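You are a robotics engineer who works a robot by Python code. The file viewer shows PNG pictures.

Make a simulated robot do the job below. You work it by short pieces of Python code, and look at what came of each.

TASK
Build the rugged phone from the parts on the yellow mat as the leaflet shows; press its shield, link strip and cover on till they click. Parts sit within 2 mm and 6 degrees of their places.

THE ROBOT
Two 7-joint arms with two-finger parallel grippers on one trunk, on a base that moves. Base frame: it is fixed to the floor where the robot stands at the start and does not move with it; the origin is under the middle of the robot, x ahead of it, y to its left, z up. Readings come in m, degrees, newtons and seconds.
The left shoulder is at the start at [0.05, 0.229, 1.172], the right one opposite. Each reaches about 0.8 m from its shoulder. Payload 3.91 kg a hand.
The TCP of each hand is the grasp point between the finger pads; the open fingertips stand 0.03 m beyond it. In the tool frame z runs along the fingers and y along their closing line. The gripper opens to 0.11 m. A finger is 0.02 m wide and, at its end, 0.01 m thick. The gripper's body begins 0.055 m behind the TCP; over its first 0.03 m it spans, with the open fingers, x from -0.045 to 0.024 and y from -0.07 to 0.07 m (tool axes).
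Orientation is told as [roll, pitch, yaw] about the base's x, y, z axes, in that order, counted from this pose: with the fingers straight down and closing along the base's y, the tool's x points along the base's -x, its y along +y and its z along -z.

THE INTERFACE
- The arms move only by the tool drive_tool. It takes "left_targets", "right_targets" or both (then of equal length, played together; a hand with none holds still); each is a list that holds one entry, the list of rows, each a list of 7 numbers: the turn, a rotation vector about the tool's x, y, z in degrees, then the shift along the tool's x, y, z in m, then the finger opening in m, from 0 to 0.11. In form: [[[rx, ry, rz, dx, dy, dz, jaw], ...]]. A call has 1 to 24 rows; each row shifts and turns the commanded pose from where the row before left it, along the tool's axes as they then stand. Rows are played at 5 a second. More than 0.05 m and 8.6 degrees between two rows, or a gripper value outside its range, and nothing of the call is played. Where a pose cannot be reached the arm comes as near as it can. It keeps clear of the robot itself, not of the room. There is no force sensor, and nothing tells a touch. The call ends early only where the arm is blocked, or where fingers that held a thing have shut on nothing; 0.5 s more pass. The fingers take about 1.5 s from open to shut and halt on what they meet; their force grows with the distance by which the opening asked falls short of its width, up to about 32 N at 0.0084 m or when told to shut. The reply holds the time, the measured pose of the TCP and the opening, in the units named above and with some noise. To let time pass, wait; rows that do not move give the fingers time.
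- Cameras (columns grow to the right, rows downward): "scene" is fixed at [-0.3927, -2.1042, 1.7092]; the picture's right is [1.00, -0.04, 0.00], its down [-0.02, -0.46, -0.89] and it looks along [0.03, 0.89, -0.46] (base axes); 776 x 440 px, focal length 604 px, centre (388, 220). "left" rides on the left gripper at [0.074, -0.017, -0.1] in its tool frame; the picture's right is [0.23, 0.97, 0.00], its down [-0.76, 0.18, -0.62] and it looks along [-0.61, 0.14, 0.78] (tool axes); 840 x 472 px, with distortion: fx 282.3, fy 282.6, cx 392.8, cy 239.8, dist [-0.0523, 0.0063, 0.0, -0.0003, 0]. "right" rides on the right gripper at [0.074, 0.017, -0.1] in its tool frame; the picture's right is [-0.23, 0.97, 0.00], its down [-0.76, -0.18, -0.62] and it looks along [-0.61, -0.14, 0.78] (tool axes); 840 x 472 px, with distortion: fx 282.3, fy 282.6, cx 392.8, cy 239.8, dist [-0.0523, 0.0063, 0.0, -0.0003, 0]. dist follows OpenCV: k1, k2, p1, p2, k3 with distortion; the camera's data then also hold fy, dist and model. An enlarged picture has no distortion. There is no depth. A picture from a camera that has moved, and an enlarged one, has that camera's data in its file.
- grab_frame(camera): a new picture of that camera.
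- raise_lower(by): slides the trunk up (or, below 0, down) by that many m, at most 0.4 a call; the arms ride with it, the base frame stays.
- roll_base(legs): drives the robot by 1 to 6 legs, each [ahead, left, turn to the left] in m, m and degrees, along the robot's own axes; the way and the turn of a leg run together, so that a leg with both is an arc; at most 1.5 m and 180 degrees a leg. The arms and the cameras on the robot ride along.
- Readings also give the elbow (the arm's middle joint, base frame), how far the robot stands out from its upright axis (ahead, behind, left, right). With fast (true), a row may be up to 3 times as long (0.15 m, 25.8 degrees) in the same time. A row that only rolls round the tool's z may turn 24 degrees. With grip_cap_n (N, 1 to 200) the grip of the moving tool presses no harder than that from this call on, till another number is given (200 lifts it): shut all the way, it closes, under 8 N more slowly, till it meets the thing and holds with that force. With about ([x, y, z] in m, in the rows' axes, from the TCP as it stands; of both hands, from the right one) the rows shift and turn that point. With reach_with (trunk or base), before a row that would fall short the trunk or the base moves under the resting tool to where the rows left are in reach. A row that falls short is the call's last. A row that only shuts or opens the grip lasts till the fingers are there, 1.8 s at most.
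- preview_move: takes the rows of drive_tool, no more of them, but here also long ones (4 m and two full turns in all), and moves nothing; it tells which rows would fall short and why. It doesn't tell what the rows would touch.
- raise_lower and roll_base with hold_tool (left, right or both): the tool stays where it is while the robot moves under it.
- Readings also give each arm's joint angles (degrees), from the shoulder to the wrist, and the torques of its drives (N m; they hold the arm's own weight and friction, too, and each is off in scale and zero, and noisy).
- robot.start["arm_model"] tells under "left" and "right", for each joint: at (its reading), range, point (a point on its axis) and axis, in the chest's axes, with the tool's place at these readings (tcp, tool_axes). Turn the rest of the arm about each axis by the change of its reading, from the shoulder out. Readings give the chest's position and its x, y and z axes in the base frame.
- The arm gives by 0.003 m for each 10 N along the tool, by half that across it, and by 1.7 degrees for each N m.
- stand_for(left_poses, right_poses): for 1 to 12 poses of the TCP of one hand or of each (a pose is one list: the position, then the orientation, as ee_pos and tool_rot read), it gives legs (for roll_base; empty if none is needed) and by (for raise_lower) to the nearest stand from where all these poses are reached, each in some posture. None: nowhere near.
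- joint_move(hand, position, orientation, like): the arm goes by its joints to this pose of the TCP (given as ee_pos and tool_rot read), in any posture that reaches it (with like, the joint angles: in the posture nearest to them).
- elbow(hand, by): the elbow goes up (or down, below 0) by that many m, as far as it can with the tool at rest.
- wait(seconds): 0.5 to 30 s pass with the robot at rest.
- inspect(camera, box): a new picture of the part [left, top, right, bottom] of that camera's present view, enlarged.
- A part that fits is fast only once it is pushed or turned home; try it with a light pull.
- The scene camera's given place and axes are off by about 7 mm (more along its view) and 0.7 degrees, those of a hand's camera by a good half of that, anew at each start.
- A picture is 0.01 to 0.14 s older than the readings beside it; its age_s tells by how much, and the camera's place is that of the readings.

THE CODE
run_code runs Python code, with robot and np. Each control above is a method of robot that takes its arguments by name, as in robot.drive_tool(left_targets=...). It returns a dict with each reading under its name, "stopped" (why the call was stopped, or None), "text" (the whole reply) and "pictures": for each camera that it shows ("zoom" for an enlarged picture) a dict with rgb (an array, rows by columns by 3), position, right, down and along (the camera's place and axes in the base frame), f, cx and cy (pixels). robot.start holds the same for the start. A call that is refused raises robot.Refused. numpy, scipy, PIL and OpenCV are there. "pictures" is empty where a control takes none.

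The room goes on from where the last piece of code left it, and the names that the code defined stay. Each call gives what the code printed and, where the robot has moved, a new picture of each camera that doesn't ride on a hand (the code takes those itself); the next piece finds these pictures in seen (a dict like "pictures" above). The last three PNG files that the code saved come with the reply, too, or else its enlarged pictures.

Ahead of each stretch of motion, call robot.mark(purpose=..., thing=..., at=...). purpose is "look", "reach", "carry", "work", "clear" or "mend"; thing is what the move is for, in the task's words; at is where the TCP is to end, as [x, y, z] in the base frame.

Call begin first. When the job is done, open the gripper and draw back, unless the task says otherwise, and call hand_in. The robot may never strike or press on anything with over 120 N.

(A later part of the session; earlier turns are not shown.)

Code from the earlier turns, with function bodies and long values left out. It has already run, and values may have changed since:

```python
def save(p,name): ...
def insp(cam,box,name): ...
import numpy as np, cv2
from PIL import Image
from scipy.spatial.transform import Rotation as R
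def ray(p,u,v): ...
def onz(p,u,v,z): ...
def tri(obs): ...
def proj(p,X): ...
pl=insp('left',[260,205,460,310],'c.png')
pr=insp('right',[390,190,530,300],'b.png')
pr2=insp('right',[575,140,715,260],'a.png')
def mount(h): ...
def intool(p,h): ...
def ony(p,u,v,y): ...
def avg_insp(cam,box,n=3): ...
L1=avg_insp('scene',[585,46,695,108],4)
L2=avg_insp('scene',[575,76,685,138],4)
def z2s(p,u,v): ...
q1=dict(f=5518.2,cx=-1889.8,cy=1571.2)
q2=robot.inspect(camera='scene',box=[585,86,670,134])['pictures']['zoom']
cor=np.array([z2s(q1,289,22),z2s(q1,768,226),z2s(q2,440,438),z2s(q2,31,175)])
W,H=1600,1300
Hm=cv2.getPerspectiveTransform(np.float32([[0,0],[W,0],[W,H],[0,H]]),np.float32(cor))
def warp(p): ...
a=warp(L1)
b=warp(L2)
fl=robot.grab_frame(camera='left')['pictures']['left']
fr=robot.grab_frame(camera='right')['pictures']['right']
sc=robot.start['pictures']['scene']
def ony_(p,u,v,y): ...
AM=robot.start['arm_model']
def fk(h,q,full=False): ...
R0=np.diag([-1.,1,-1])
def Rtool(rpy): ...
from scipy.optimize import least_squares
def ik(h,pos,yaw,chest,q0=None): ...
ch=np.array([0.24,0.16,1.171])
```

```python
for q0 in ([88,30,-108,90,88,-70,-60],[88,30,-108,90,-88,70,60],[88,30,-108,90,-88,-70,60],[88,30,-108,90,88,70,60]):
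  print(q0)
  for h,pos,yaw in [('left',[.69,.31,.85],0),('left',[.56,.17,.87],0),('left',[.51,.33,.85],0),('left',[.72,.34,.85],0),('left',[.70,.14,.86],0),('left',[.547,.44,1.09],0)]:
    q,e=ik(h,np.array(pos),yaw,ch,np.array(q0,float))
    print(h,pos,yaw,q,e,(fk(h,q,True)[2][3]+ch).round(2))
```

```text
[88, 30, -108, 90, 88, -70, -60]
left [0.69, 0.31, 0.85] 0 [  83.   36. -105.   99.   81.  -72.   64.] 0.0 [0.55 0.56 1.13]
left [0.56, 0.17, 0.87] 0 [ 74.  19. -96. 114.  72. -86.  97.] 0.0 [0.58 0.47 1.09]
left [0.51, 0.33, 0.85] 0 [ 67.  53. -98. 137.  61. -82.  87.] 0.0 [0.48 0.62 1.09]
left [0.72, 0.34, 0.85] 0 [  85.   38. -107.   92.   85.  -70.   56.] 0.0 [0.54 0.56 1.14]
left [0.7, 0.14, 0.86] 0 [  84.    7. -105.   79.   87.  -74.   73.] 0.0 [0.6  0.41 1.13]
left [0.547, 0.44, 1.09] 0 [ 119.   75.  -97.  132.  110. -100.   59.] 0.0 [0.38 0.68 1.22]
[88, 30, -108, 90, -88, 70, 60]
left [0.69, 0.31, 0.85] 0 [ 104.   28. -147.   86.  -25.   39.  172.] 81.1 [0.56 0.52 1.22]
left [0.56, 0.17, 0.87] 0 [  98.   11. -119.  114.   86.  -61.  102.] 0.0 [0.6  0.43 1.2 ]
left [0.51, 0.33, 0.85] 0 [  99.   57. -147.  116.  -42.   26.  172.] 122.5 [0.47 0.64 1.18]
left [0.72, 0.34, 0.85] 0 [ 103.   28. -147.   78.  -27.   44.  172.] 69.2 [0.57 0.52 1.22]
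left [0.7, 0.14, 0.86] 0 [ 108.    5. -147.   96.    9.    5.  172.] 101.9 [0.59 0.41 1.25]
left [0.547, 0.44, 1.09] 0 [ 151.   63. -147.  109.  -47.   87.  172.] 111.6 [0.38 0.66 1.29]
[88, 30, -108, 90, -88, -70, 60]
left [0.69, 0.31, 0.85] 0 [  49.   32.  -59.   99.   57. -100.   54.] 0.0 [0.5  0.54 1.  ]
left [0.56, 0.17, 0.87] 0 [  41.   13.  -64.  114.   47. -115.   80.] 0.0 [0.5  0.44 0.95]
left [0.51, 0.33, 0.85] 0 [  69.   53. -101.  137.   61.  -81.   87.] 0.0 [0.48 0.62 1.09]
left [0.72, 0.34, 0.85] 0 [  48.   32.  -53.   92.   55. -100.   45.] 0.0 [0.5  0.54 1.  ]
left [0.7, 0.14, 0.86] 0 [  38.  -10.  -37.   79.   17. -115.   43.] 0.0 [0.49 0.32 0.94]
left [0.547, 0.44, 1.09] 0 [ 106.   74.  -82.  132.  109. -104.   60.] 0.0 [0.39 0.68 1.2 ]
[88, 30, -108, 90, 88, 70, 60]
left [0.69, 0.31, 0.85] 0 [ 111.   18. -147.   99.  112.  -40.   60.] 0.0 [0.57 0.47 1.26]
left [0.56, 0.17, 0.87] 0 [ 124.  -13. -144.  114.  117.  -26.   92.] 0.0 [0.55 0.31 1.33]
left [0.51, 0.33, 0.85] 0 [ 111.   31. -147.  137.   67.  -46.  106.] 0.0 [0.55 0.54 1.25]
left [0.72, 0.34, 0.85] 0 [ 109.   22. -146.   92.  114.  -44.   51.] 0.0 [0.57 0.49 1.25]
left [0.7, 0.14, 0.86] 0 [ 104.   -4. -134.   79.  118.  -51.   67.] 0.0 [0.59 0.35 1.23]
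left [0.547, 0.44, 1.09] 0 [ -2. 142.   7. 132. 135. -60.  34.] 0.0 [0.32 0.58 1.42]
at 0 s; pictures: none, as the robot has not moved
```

```python
print('blue',onz(pr,300,178,.816),'green',onz(pr,325,308,.824),'strip end',onz(pr,511,318,.818))
for q4 in (2,20,40,130,144):
    q=np.array(AM['right']['at']);q[3]=q4;pts=fk('right',q,True)[2];print(q4,np.linalg.norm(pts[5]-pts[1]))
pts={'sim':[.52,.392,.845],'motor':[.51,.347,.85],'cover':[.63,.39,.85],'gold':[.72,.34,.85],'spk':[.69,.31,.845],'bat':[.73,.02,.85],'blue':[.555,0,.845],'blueH':[.555,0,.9],'ph1':[.55,.17,.87],'ph2':[.70,.24,.87]}
for bx,by,hd in [(0.24,.15,22),(0.22,.15,22),(0.22,.145,26),(0.24,.15,15)]:
    print(bx,by,hd);Rb=R.from_euler('z',hd,degrees=True).as_matrix()
    for n,p in pts.items():
        pb_=Rb.T@(np.array(p)-[bx,by,0])
        q,e=ik('right',pb_,8-hd,np.array([0,0,1.171]),np.array([95,20,-110,100,90,-70,80.]))
        print('  ',n,pb_.round(3),q,e)
```

```text
blue [0.55665822 0.00302789 0.816     ] green [0.63322642 0.0037281  0.824     ] strip end [0.66728345 0.09447992 0.818     ]
2 0.6107195051051445
20 0.6077810917170846
40 0.5869844495410179
130 0.2941655276656779
144 0.22670216942348817
0.24 0.15 22
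   sim [0.35  0.119 0.845] [  85.   -9. -111.   84.   87.  -70.  108.] 0.0
   motor [0.324 0.082 0.85 ] [  87.   -2. -111.   97.   84.  -70.  115.] 0.0
   cover [0.452 0.076 0.85 ] [  85.   -4. -109.   71.   92.  -70.   89.] 0.0
   gold [ 0.516 -0.004  0.85 ] [  85.    5. -109.   66.   94.  -70.   74.] 0.0
   spk [ 0.477 -0.02   0.845] [  87.   11. -111.   80.   91.  -68.   83.] 0.0
   bat [ 0.406 -0.304  0.85 ] [  94.   62. -120.  109.   83.  -64.   63.] 0.0
   blue [ 0.236 -0.257  0.845] [  87.   73. -126.  143.   57.  -69.   90.] 0.0
   blueH [ 0.236 -0.257  0.9  ] [ 120.   69. -147.  144.   76.  -65.   86.] 10.9
   ph1 [ 0.295 -0.098  0.87 ] [  91.   32. -115.  129.   74.  -70.  114.] 0.0
   ph2 [ 0.46  -0.089  0.87 ] [  92.   25. -112.   93.   90.  -68.   83.] 0.0
0.22 0.15 22
   sim [0.369 0.112 0.845] [  85.   -8. -110.   82.   88.  -70.  105.] 0.0
   motor [0.343 0.074 0.85 ] [  87.   -1. -111.   95.   85.  -69.  111.] 0.0
   cover [0.47  0.069 0.85 ] [  85.   -3. -109.   67.   93.  -71.   85.] 0.0
   gold [ 0.535 -0.011  0.85 ] [  85.    5. -108.   60.   95.  -71.   70.] 0.0
   spk [ 0.496 -0.028  0.845] [  86.   11. -111.   75.   92.  -68.   78.] 0.0
   bat [ 0.424 -0.312  0.85 ] [  94.   60. -119.  105.   85.  -64.   59.] 0.0
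   blue [ 0.254 -0.265  0.845] [  89.   73. -125.  140.   61.  -68.   87.] 0.0
   blueH [ 0.254 -0.265  0.9  ] [ 121.   71. -147.  144.   74.  -66.   86.] 1.9
   ph1 [ 0.313 -0.105  0.87 ] [  92.   33. -116.  126.   76.  -69.  109.] 0.0
   ph2 [ 0.479 -0.096  0.87 ] [  91.   24. -112.   89.   91.  -69.   78.] 0.0
0.22 0.145 26
   sim [0.378 0.09  0.845] [  86.   -4. -111.   85.   88.  -69.  108.] 0.0
   motor [0.349 0.054 0.85 ] [  87.    3. -111.   97.   84.  -69.  114.] 0.0
   cover [0.476 0.04  0.85 ] [  86.    1. -110.   71.   93.  -70.   88.] 0.0
   gold [ 0.535 -0.044  0.85 ] [  86.   10. -109.   65.   94.  -70.   73.] 0.0
   spk [ 0.495 -0.058  0.845] [  87.   16. -111.   79.   91.  -68.   81.] 0.0
   bat [ 0.404 -0.336  0.85 ] [  94.   66. -120.  108.   83.  -65.   61.] 0.0
   blue [ 0.238 -0.277  0.845] [  87.   79. -125.  142.   58.  -68.   88.] 0.0
   blueH [ 0.238 -0.277  0.9  ] [ 121.   78. -147.  144.   75.  -70.   83.] 8.1
   ph1 [ 0.308 -0.122  0.87 ] [  91.   37. -116.  129.   74.  -70.  112.] 0.0
   ph2 [ 0.473 -0.125  0.87 ] [  92.   29. -113.   93.   91.  -68.   81.] 0.0
0.24 0.15 15
   sim [0.333 0.161 0.845] [  84.  -17. -110.   77.   88.  -71.  102.] 0.0
   motor [0.312 0.12  0.85 ] [  86.   -9. -110.   91.   85.  -70.  109.] 0.0
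   cover [0.439 0.131 0.85 ] [  84.  -13. -109.   61.   93.  -72.   82.] 0.0
   gold [0.513 0.059 0.85 ] [  83.   -6. -108.   54.   95.  -72.   67.] 0.0
   spk [0.476 0.038 0.845] [  85.    2. -110.   71.   92.  -70.   77.] 0.0
   bat [ 0.44  -0.252  0.85 ] [  93.   50. -118.  103.   86.  -64.   60.] 0.0
   blue [ 0.265 -0.226  0.845] [  90.   62. -125.  138.   62.  -67.   89.] 0.0
   blueH [ 0.265 -0.226  0.9  ] [  97.   66. -120.  143.   73.  -74.   86.] 0.0
   ph1 [ 0.305 -0.061  0.87 ] [  91.   24. -114.  123.   77.  -70.  108.] 0.0
   ph2 [ 0.468 -0.032  0.87 ] [  90.   15. -110.   86.   92.  -70.   77.] 0.0
at 0 s; pictures: none, as the robot has not moved
```

```python
robot.mark(purpose='reach',thing='parts on the yellow mat',at=[0.49,0.225,1.16])
r=robot.roll_base(legs=[[0.235,0.116,18]])
print(r['text']); last=r
F0=robot.grab_frame(camera='right')['pictures']['right']; save(F0,'a.png')
FL=robot.grab_frame(camera='left')['pictures']['left']; save(FL,'b.png')
print({k:v for k,v in F0.items() if k!='rgb'})
```

```text
clock: 2.2
left_ee_pos: [0.4155, 0.5151, 1.0917]
left_tool_rot: [0.0, 0.0, 18.1]
left_width: 0.1101
left_joint angles: [-12.9, 118.1, 28.0, 132.2, -61.0, 81.1, -130.1]
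left_joint torques: [4.97, 5.7, 6.32, -2.84, -0.02, 0.04, 0.01]
left_elbow: [0.1519, 0.6547, 1.3201]
right_ee_pos: [0.4882, 0.228, 1.1596]
right_tool_rot: [0.0, 0.0, 18.2]
right_width: 0.1099
right_joint angles: [117.5, 19.0, -80.9, 113.8, 121.2, -95.0, 98.3]
right_joint torques: [12.87, 1.14, 6.71, -3.09, 0.06, 0.02, -0.01]
right_elbow: [0.6056, -0.0463, 1.3156]
trunk travel left (down, up): [-0.392, 0.111]
robot x, y, heading: [0.2096, 0.1501, 18.2]
stands out: [0.38, 0.295, 0.571, 0.367]
chest position: [0.2115, 0.1521, 1.1718]
chest axes: [[0.9501, 0.312, -0.0004], [-0.312, 0.9501, -0.0001], [0.0004, 0.0003, 1.0]]
{'position': array([0.4138, 0.2208, 1.259 ]), 'right': array([-8.720e-02,  9.962e-01,  3.000e-04]), 'down': array([0.7798, 0.0681, 0.6223]), 'along': array([ 0.6199,  0.0545, -0.7828]), 'f': 282.3, 'cx': 392.8, 'cy': 239.8, 'fy': 282.6, 'dist': array([-0.0523,  0.0063,  0.    , -0.0003,  0.    ]), 'model': 'radial', 'age_s': 0.037}
at 2 s; pictures: scene, a.png, b.png
```

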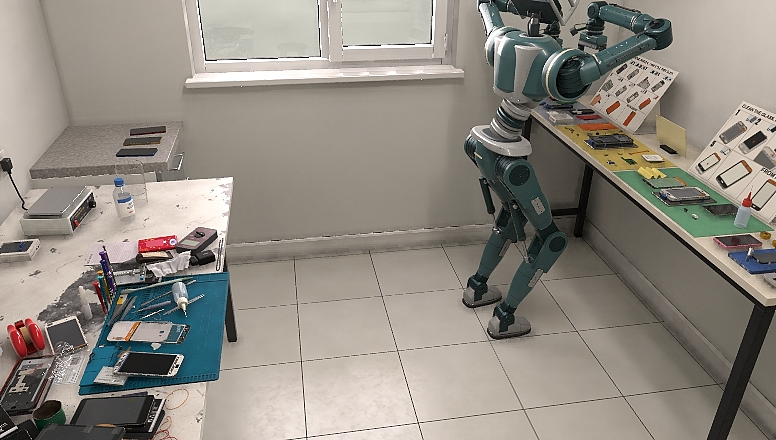

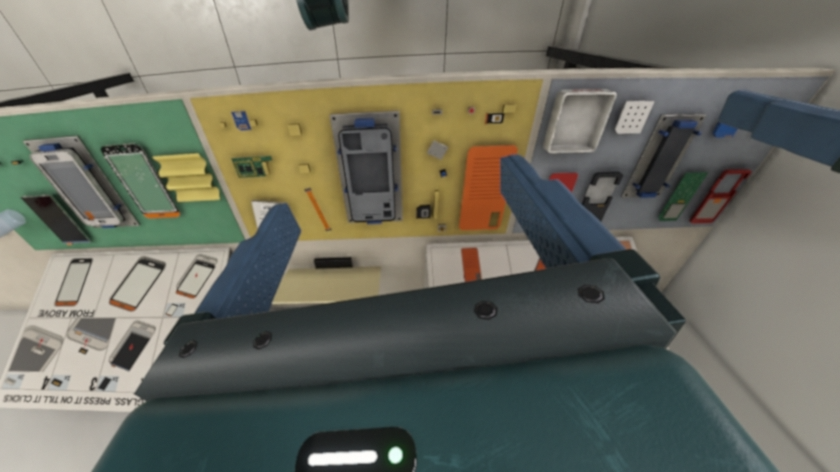

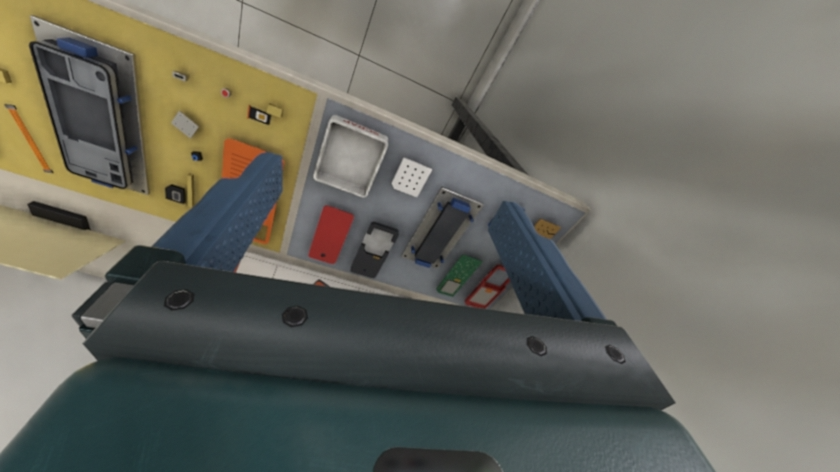

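```python
VIEWS={}
def cap(name,cam,box,F=1700.):
    l,t,r_,b=box; nx=int(np.ceil((r_-l)/125)); ny=int(np.ceil((b-t)/68))
    tiles=[]
    for j in range(ny):
        for i in range(nx):
            cx=l+(i+.5)*(r_-l)/nx; cy=t+(j+.5)*(b-t)/ny
            cx=min(max(cx,70),770);cy=min(max(cy,39),433)
            tiles.append(robot.inspect(camera=cam,box=[int(cx-70),int(cy-39),int(cx+70),int(cy+39)])['pictures']['zoom'])
    ext=np.array([[-p['cx']/p['f'],-p['cy']/p['f'],(p['rgb'].shape[1]-p['cx'])/p['f'],(p['rgb'].shape[0]-p['cy'])/p['f']] for p in tiles])
    x0,y0=ext[:,:2].min(0);x1,y1=ext[:,2:].max(0)
    W,H=int((x1-x0)*F),int((y1-y0)*F); cx,cy=-x0*F,-y0*F
    acc=np.zeros((H,W,3),np.float32);ws=np.zeros((H,W),np.float32)
    for p in tiles:
        s=p['f']/F;M=np.array([[s,0,p['cx']-s*cx],[0,s,p['cy']-s*cy]]);h,w=p['rgb'].shape[:2]
        wt=np.minimum.outer(np.minimum(np.arange(h),np.arange(h)[::-1]),np.minimum(np.arange(w),np.arange(w)[::-1])).astype(np.float32);wt=np.clip(wt-2,0,40)
        wt=cv2.warpAffine(wt,M,(W,H),flags=cv2.INTER_LINEAR|cv2.WARP_INVERSE_MAP)
        acc+=cv2.warpAffine(p['rgb'].astype(np.float32),M,(W,H),flags=cv2.INTER_CUBIC|cv2.WARP_INVERSE_MAP)*wt[...,None];ws+=wt
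    q={k:np.array(tiles[0][k]) for k in('position','right','down','along')}
    q.update(rgb=np.clip(acc/np.maximum(ws,1e-6)[...,None],0,255).astype(np.uint8),f=F,cx=cx,cy=cy,cam=cam)
    pos,M=mount(cam); Rc=R.from_matrix(np.stack([q['right'],q['down'],q['along']],1)).as_matrix()
    q['Rt']=Rc@M.T; q['tcp']=q['position']-q['Rt']@pos
    q['ee']=np.array(last[cam+'_ee_pos']);q['rot']=np.array(last[cam+'_tool_rot']);q['w']=last[cam+'_width']
    VIEWS[name]=q; return q
def ortho(p,c,z,size,res=0.0002,yaw=8.,grid=0.01):
    # picture: up = +u (table ahead), left = +v
    h,w=int(size[0]/res),int(size[1]/res)
    a=np.radians(yaw);eu=np.array([np.cos(a),np.sin(a),0]);ev=np.array([-np.sin(a),np.cos(a),0])
    ii,jj=np.mgrid[0:h,0:w]
    X=np.array([c[0],c[1],z])+((h/2-ii)*res)[...,None]*eu+((w/2-jj)*res)[...,None]*ev
    uv=proj(p,X).astype(np.float32)
    return cv2.remap(p['rgb'],uv[...,0],uv[...,1],cv2.INTER_CUBIC)
V0=cap('r0','right',[180,70,555,250]); L0=cap('l0','left',[0,0,330,250])
print(V0['tcp'],V0['ee'],L0['tcp'],L0['ee'],V0['rgb'].shape)
Image.fromarray(ortho(V0,[.63,.195],.818,(.3,.54),0.0003)).save('a.png')
Image.fromarray(ortho(L0,[.63,.195],.818,(.3,.54),0.0003)).save('b.png')
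```

```text
[0.48931234 0.22761248 1.15891765] [0.4882 0.228  1.1596] [0.41513869 0.51517178 1.0917973 ] [0.4155 0.5151 1.0917] (1260, 2475, 3)
at 2 s; pictures: a.png, b.png
```

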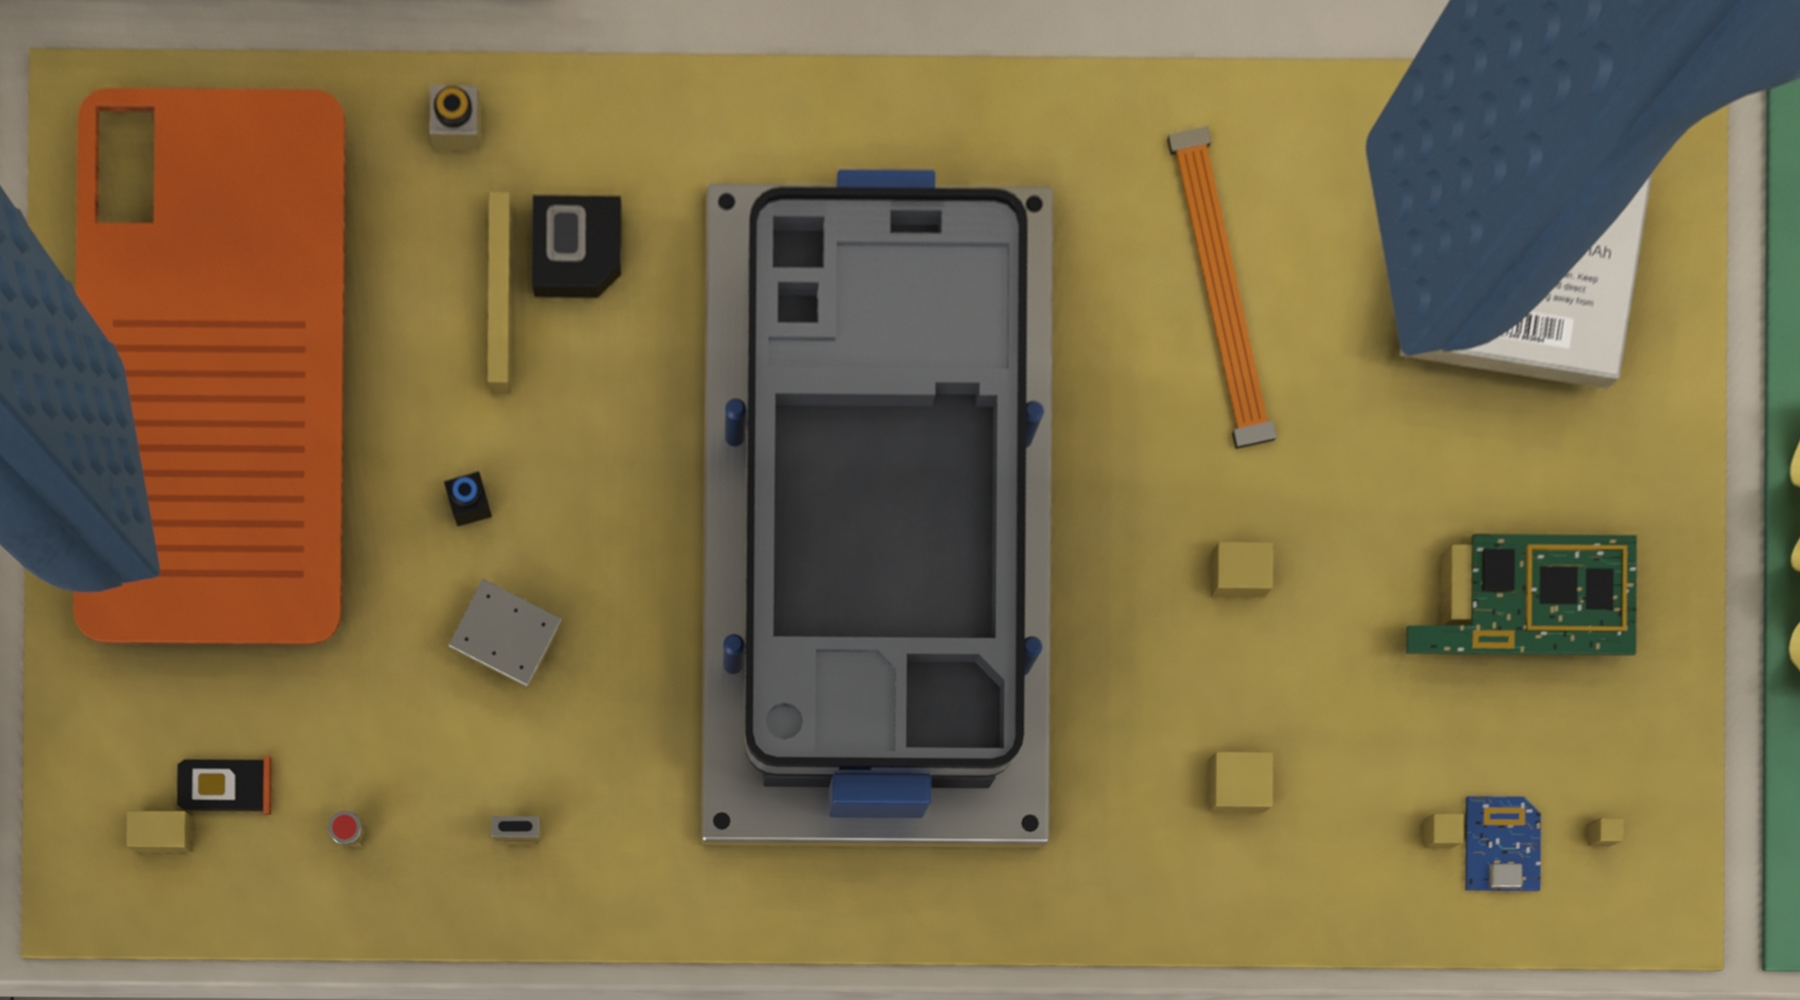

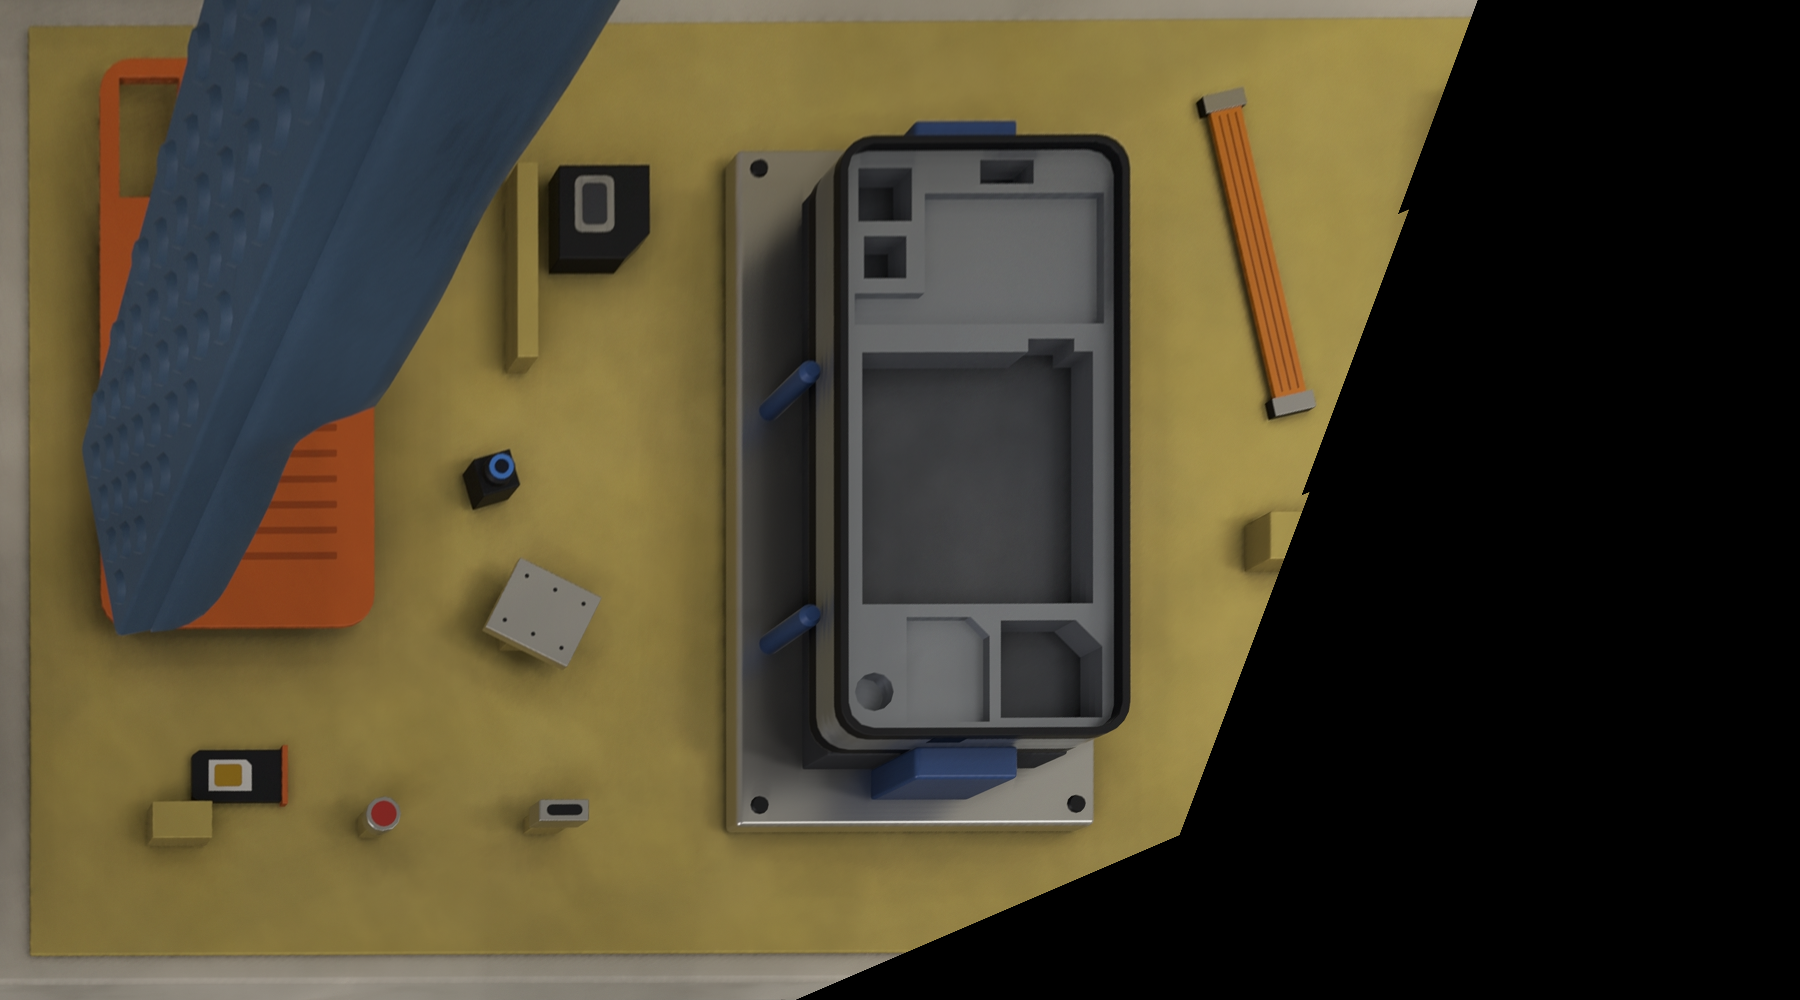

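```python
open('ba.py','w').write('''
from scipy.optimize import least_squares
from scipy.ndimage import map_coordinates, gaussian_filter1d
TO=np.array([0.63,0.195,0.815]); TY=8.0
RT=R.from_euler('z',TY,degrees=True).as_matrix()
def toT(X): return (np.asarray(X)-TO)@RT*1000
def toB(X): return np.asarray(X,float)@RT.T/1000+TO
def Rz(a):
    c,s=np.cos(np.radians(a)),np.sin(np.radians(a)); return np.array([[c,-s,0],[s,c,0],[0,0,1.]])
def Rv(v): return cv2.Rodrigues(np.radians(np.asarray(v,float)))[0]
MN={h:mount(h) for h in('left','right')}
def prep(q,cam=None):
    if 'tcp' not in q:
        q['cam']=cam;pos,M=MN[cam]; Rc=R.from_matrix(np.stack([q['right'],q['down'],q['along']],1)).as_matrix()
        q['Rt']=Rc@M.T; q['tcp']=q['position']-q['Rt']@pos
    q['t0']=toT((q['tcp']+q.get('ee',q['tcp']))/2); q['R0']=RT.T@q['Rt']
    return q
def toolpose(n,P=None):
    P=P or PAR; q=VIEWS[n]; d=P['v_'+q.get('same',n)]
    return Rv(d[3:])@q['R0'], q['t0']+d[:3]
def campose(n,P=None,tool=False):
    P=P or PAR; q=VIEWS[n]; m=P['m_'+q['cam']]; pos,M=MN[q['cam']]
    Rm=Rv(m[3:])@M; pm=pos*1000+m[:3]
    if tool: return Rm,pm
    Rt,t=toolpose(n,P); return Rt@Rm, t+Rt@pm
def pj(n,X,P=None,tool=False,cp=None):
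    q=VIEWS[n];Rc,c=cp or campose(n,P,tool);Y=(np.asarray(X,float)-c)@Rc
    z=np.where(Y[...,2]>1,Y[...,2],1e-3)
    return np.stack([q['cx']+q['f']*Y[...,0]/z,q['cy']+q['f']*Y[...,1]/z],-1)
def bp(n,uv,z,tool=False,ax=2):
    q=VIEWS[n];Rc,c=campose(n,None,tool);d=Rc@np.array([(uv[0]-q['cx'])/q['f'],(uv[1]-q['cy'])/q['f'],1]);return c+d*(z-c[ax])/d[ax]
''')
exec(open('ba.py').read())
def o2img(p,j,i,c=[.63,.195],z=.818,size=(.3,.54),res=.0003):
    h,w=int(size[0]/res),int(size[1]/res);a=np.radians(8);eu=np.array([np.cos(a),np.sin(a),0]);ev=np.array([-np.sin(a),np.cos(a),0])
    return proj(p,np.array([c[0],c[1],z])+(h/2-i)*res*eu+(w/2-j)*res*ev)
prep(V0);prep(L0)
VIEWS['ls']=prep(dict(pl),'left');VIEWS['rs']=prep(dict(pr),'right');VIEWS['rs2']=prep(dict(pr2),'right');VIEWS['rs2']['same']='rs'
PAR={'m_left':np.zeros(6),'m_right':np.zeros(6)}
for n in ('r0','l0','ls','rs'): PAR['v_'+n]=np.zeros(6)
C={'sFL':((726,201.5),(759,168)),'sNL':((721.5,821),(759.5,805)),'sNR':((1030,823),(1076,803.5)),'motor':((344,826),(384,813)),'ear':((515,826),(565,809.5)),
'sim':((211.5,784),(228,775)),'bcam':((464.5,489),(501.5,466)),'sh1':((488,596),(527,575.5)),'sh6':((521,667),(561.5,648)),'spk':((565.5,233.5),(594.5,203.5)),
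'st1':((1189.5,139),(1224.5,99)),'st2':((1254,432.5),(1294,401.5)),'batFL':((776,394),(862,353)),'batNL':((774,635),(862,603)),'batNR':((995,637),(1093,602)),'batFR':((996,396),(1093,351)),
'gFL':((773,216),(858,169)),'spNR':((1002,748),(1102,717)),'spNL':((906,747),(1001,717)),'covw':((96,107),(119,77)),'matFL':((30,48),(28,27)),'matNL':((22,956),(30,953)),'bar':((488,381),(517,356)),'ped':((1218,542),(1271,512))}
OBS=[]
for k,(a,b) in C.items(): OBS+=[(k,'r0',o2img(V0,*a)),(k,'l0',o2img(L0,*b))]
OBS+=[('sNR','ls',(79.5,125.5)),('sNL','ls',(318.5,141)),('motor','ls',(602,158.5)),('ear','ls',(474,153.5)),('sim','ls',(701,181)),('bcam','ls',(501,328.5)),('sNR','rs',(624,100)),('st2','rs',(511.5,319)),('motor','rs2',(330,159)),('ear','rs2',(209,198.5)),('sim','rs2',(417,150))]
for k in C:
    ob=[(VIEWS[n],*uv) for kk,n,uv in OBS if kk==k]; PAR['p_'+k]=toT(tri(ob)[0])
def solve(fun,keys,**kw):
    sz=[len(PAR[k]) for k in keys];ix=np.r_[0,np.cumsum(sz)]
    def un(x):
        P=dict(PAR);P.update({k:x[ix[i]:ix[i+1]] for i,k in enumerate(keys)});return P
    s=least_squares(lambda x:fun(un(x)),np.concatenate([PAR[k] for k in keys]),diff_step=None,**kw)
    PAR.update(un(s.x.copy()));return s
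def f(P):
    r=[(pj(n,P['p_'+k],P)-uv)/1.0 for k,n,uv in OBS]
    for k in P:
        if k[:2]=='v_': r.append(P[k]/np.array([.7,.7,.7,.06,.06,.06]))
        if k[:2]=='m_': r.append(P[k]/np.array([4,4,4,.4,.4,.4]))
    return np.concatenate(r)
s=solve(f,list(PAR)); np.set_printoptions(suppress=True,precision=2,linewidth=160)
for k in PAR: print(k,PAR[k])
print(s.fun[:2*len(OBS)].std())
```

```text
m_left [-3.23  0.58  1.81 -0.33  0.15  0.51]
m_right [ 0.69  1.91 -1.79  0.01 -0.09 -0.08]
v_r0 [ 0.48 -0.07  0.33  0.   -0.03 -0.01]
v_l0 [-0.72  0.31 -0.35  0.    0.04  0.01]
v_ls [ 0.69 -0.52  0.3  -0.01 -0.03 -0.02]
v_rs [-0.44  0.27 -0.27  0.01  0.03  0.01]
p_sFL [83.78 54.68 14.29]
p_sNL [-98.81  55.74  14.57]
p_sNR [-99.23 -34.97  14.38]
p_motor [-101.74  165.47   19.17]
p_ear [-102.13  115.48   21.39]
p_sim [-87.05 207.05  10.94]
p_bcam [ -2.96 130.88  17.97]
p_sh1 [-34.25 123.93  18.18]
p_sh6 [-54.96 114.28  18.19]
p_spk [ 74.15 101.89  14.45]
p_st1 [105.88 -83.23   9.7 ]
p_st2 [  17.82 -102.18   10.39]
p_batFL [16.76 40.65 32.89]
p_batNL [-51.23  41.14  33.05]
p_batNR [-51.93 -20.97  33.53]
p_batFR [ 15.94 -21.16  33.62]
p_gFL [66.71 41.53 32.99]
p_spNR [-83.29 -22.89  33.9 ]
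p_spNL [-82.84   4.02  33.47]
p_covw [108.8  238.73  17.89]
p_matFL [134.19 262.92   7.28]
p_matNL [-137.48  264.59    7.75]
p_bar [ 30.47 124.57  14.84]
p_ped [-16.99 -89.86  15.31]
0.28494002371020594
at 2 s; pictures: none, as the robot has not moved
```

```python
open('mv.py','w').write('''
def RtT(yaw,tilt=(0,0)): return Rv([tilt[0],tilt[1],0])@Rz(yaw)@R0
def rows_for(poses):
    p,Rm=CMD['p'].copy(),CMD['R'].copy();rows=[]
    for P_,R_,j in poses:
        rv=np.degrees(R.from_matrix(Rm.T@R_).as_rotvec());d=Rm.T@(np.array(P_)-p)/1000
        rows.append([float(x) for x in (*rv,*d,j/1000)]);p,Rm=np.array(P_,float),R_
    return rows
def play(poses,dry=False,**kw):
    global last
    rows=rows_for(poses)
    if dry:
        print(np.array([[*p,np.degrees(np.arctan2(-r[1,0],-r[0,0])),j] for p,r,j in poses]).round(1));print(robot.preview_move(right_targets=[rows])['text']);return
    r=robot.drive_tool(right_targets=[rows],**kw);last=r
    CMD.update(p=np.array(poses[-1][0],float),R=poses[-1][1],jaw=poses[-1][2])
    LOG.append((dict(CMD),{k:v for k,v in r.items() if k!='pictures'}))
    print('t',r['clock'],'stopped',r['stopped'],'cmd',CMD['p'],'ee',toT(r['right_ee_pos']),r['right_tool_rot'],'w',r['right_width'],'q',r['right_joint angles'],'tq',r['right_joint torques'],'trunk',r['trunk travel left (down, up)'])
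    return r
def cyaw():
    r=CMD['R'];y=np.degrees(np.arctan2(-r[1,0],-r[0,0]));return y+360 if y<-120 else y
def ease(n,a=0.25):
    t=(np.arange(n)+.5)/n;v=np.minimum(1,np.minimum(t,1-t)/a);return np.cumsum(v)/v.sum()
def bez(ctrl,s):
    c=[np.array(x,float) for x in ctrl]
    while len(c)>1: c=[(1-s)*a+s*b for a,b in zip(c,c[1:])]
    return c[0]
def seg(ctrl,y0,y1,j0,j1,n,a=0.25):
    out=[]
    nj=int(min(n,max(1,abs(j1-j0)//6)))
    for i,s in enumerate(ease(n,a)):
        out.append((bez(ctrl,s),RtT(y0+(y1-y0)*s),j0+(j1-j0)*min(1,(i+1)/nj)))
    return out
''')
exec(open('mv.py').read()); LOG=[]
CMD=dict(p=toolpose('r0')[1],R=RtT(10.15),jaw=110.)
print(CMD['p'])
tg=[5,35,150]
robot.mark(purpose='reach',thing='speaker',at=list(toB([70.5,98.5,40])))
play(seg([CMD['p'],tg],10.15,42,110,70,8))
save(robot.grab_frame(camera='right')['pictures']['right'],'a.png')
V1=prep(cap('r1','right',[130,0,680,290]));PAR['v_r1']=np.zeros(6);print(toT(V1['tcp']));save(V1,'b.png');print(V1['rgb'].shape)
```

```text
[-134.83   52.07  344.58]
t 4.3 stopped None cmd [  5.  35. 150.] ee [  4.19  34.86 150.3 ] [0.0, 0.3, 49.9] w 0.0696 q [93.5, 25.1, -97.2, 102.9, 91.9, -83.9, 45.7] tq [16.78, -1.14, 8.24, -0.68, 0.02, -0.03, 0.05] trunk [-0.392, 0.111]
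[  4.85  34.83 151.17]
(1981, 3840, 3)
at 4 s; pictures: scene, a.png
```

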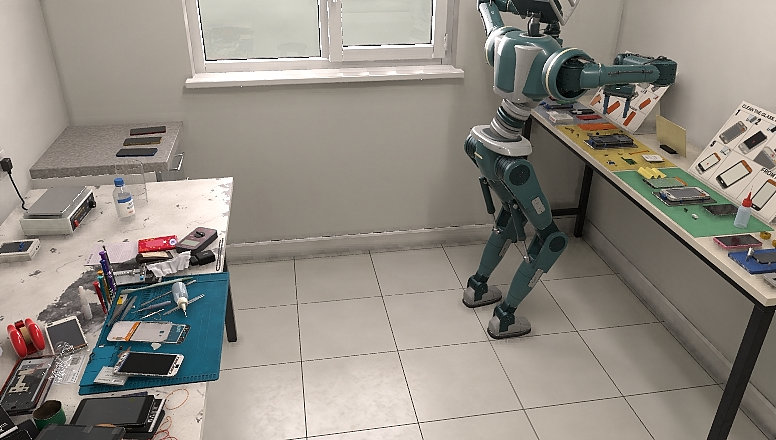

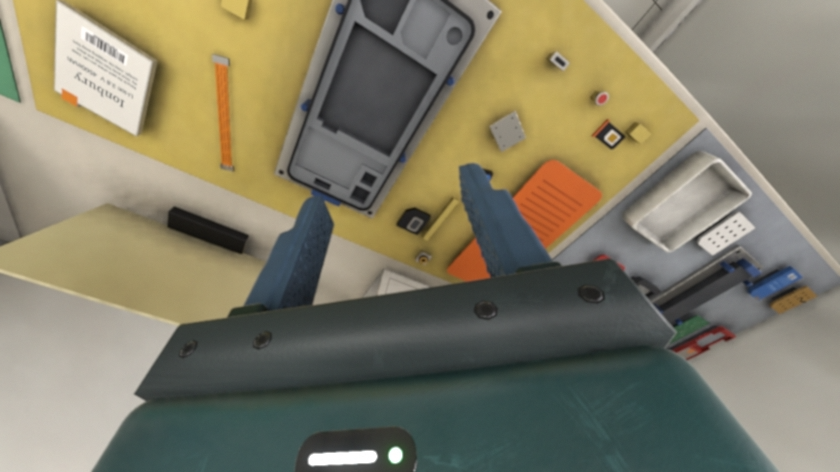

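```python
open('vis.py','w').write('''
def orth(n,c,z,size,res=0.1,gain=1.,gamma=1.,tick=10,draw=None,yaw=0):
    h,w=int(size[0]/res),int(size[1]/res);ii,jj=np.mgrid[0:h,0:w]
    X=np.stack([(h/2-ii)*res,(w/2-jj)*res,np.zeros((h,w))],-1)@Rz(yaw).T+[c[0],c[1],z]
    uv=pj(n,X).astype(np.float32);im=cv2.remap(VIEWS[n]['rgb'],uv[...,0],uv[...,1],cv2.INTER_CUBIC)
    im=np.clip(255*gain*(im/255.)**gamma,0,255).astype(np.uint8)
    if draw is not None:
        cc=campose(n)[1]
        for L,col in draw:
            L=np.asarray(L,float);Y=cc+(L-cc)*((z-cc[2])/(L[:,2]-cc[2]))[:,None];Y=(Y-[c[0],c[1],z])@Rz(yaw)
            pts=np.stack([w/2-Y[:,1]/res,h/2-Y[:,0]/res],-1)
            if np.abs(pts).max()<1e5: cv2.polylines(im,[np.int32(pts*16)],False,col,1,cv2.LINE_AA,4)
    if tick:
        for u in np.arange(np.ceil((c[0]-size[0]/2)/tick)*tick,c[0]+size[0]/2,tick):
            i=int(round(h/2-(u-c[0])/res));cv2.line(im,(0,i),(10,i),(255,255,255),1);cv2.putText(im,'%g'%u,(12,i+4),0,.4,(255,255,255),1,cv2.LINE_AA)
        for v in np.arange(np.ceil((c[1]-size[1]/2)/tick)*tick,c[1]+size[1]/2,tick):
            j=int(round(w/2-(v-c[1])/res));cv2.line(im,(j,0),(j,10),(255,255,255),1);cv2.putText(im,'%g'%v,(j-10,22),0,.4,(255,255,255),1,cv2.LINE_AA)
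    return im
def sv(im,name):
    if isinstance(im,(list,tuple)):
        H=max(i.shape[0] for i in im);im=np.hstack([np.pad(i,((0,H-i.shape[0]),(0,4),(0,0))) for i in im])
    Image.fromarray(im).save(name)
def crop(n,X,half=(250,200),s=2,draw=None,gamma=1.,tool=False):
    q=VIEWS[n];c=np.round(pj(n,X,tool=tool));x0,y0=c-half
    im=cv2.warpAffine(q['rgb'],np.array([[1/s,0,x0],[0,1/s,y0]]),(int(2*half[0]*s),int(2*half[1]*s)),flags=cv2.INTER_CUBIC|cv2.WARP_INVERSE_MAP)
    im=np.clip(255*(im/255.)**gamma,0,255).astype(np.uint8)
    for L,col in (draw or []):
        pts=(pj(n,L,tool=tool)-[x0,y0])*s
        if np.abs(pts).max()<1e5: cv2.polylines(im,[np.int32(pts*16)],False,col,1,cv2.LINE_AA,4)
    CR[n]=(x0,y0,s);return im
''')
CR={};exec(open('vis.py').read())
V1=prep(cap('r1','right',[30,0,710,290]))
sv([orth('r1',(-10,10),33.3,(200,110),0.15),orth('r0',(-10,10),33.3,(200,110),0.15)],'a.png')
sv([crop('r1',[0,-37,25],(200,200),2,tool=True,gamma=.7),crop('r1',[0,37,25],(200,200),2,tool=True,gamma=.7)],'b.png')
```

```text
at 4 s; pictures: a.png, b.png
```

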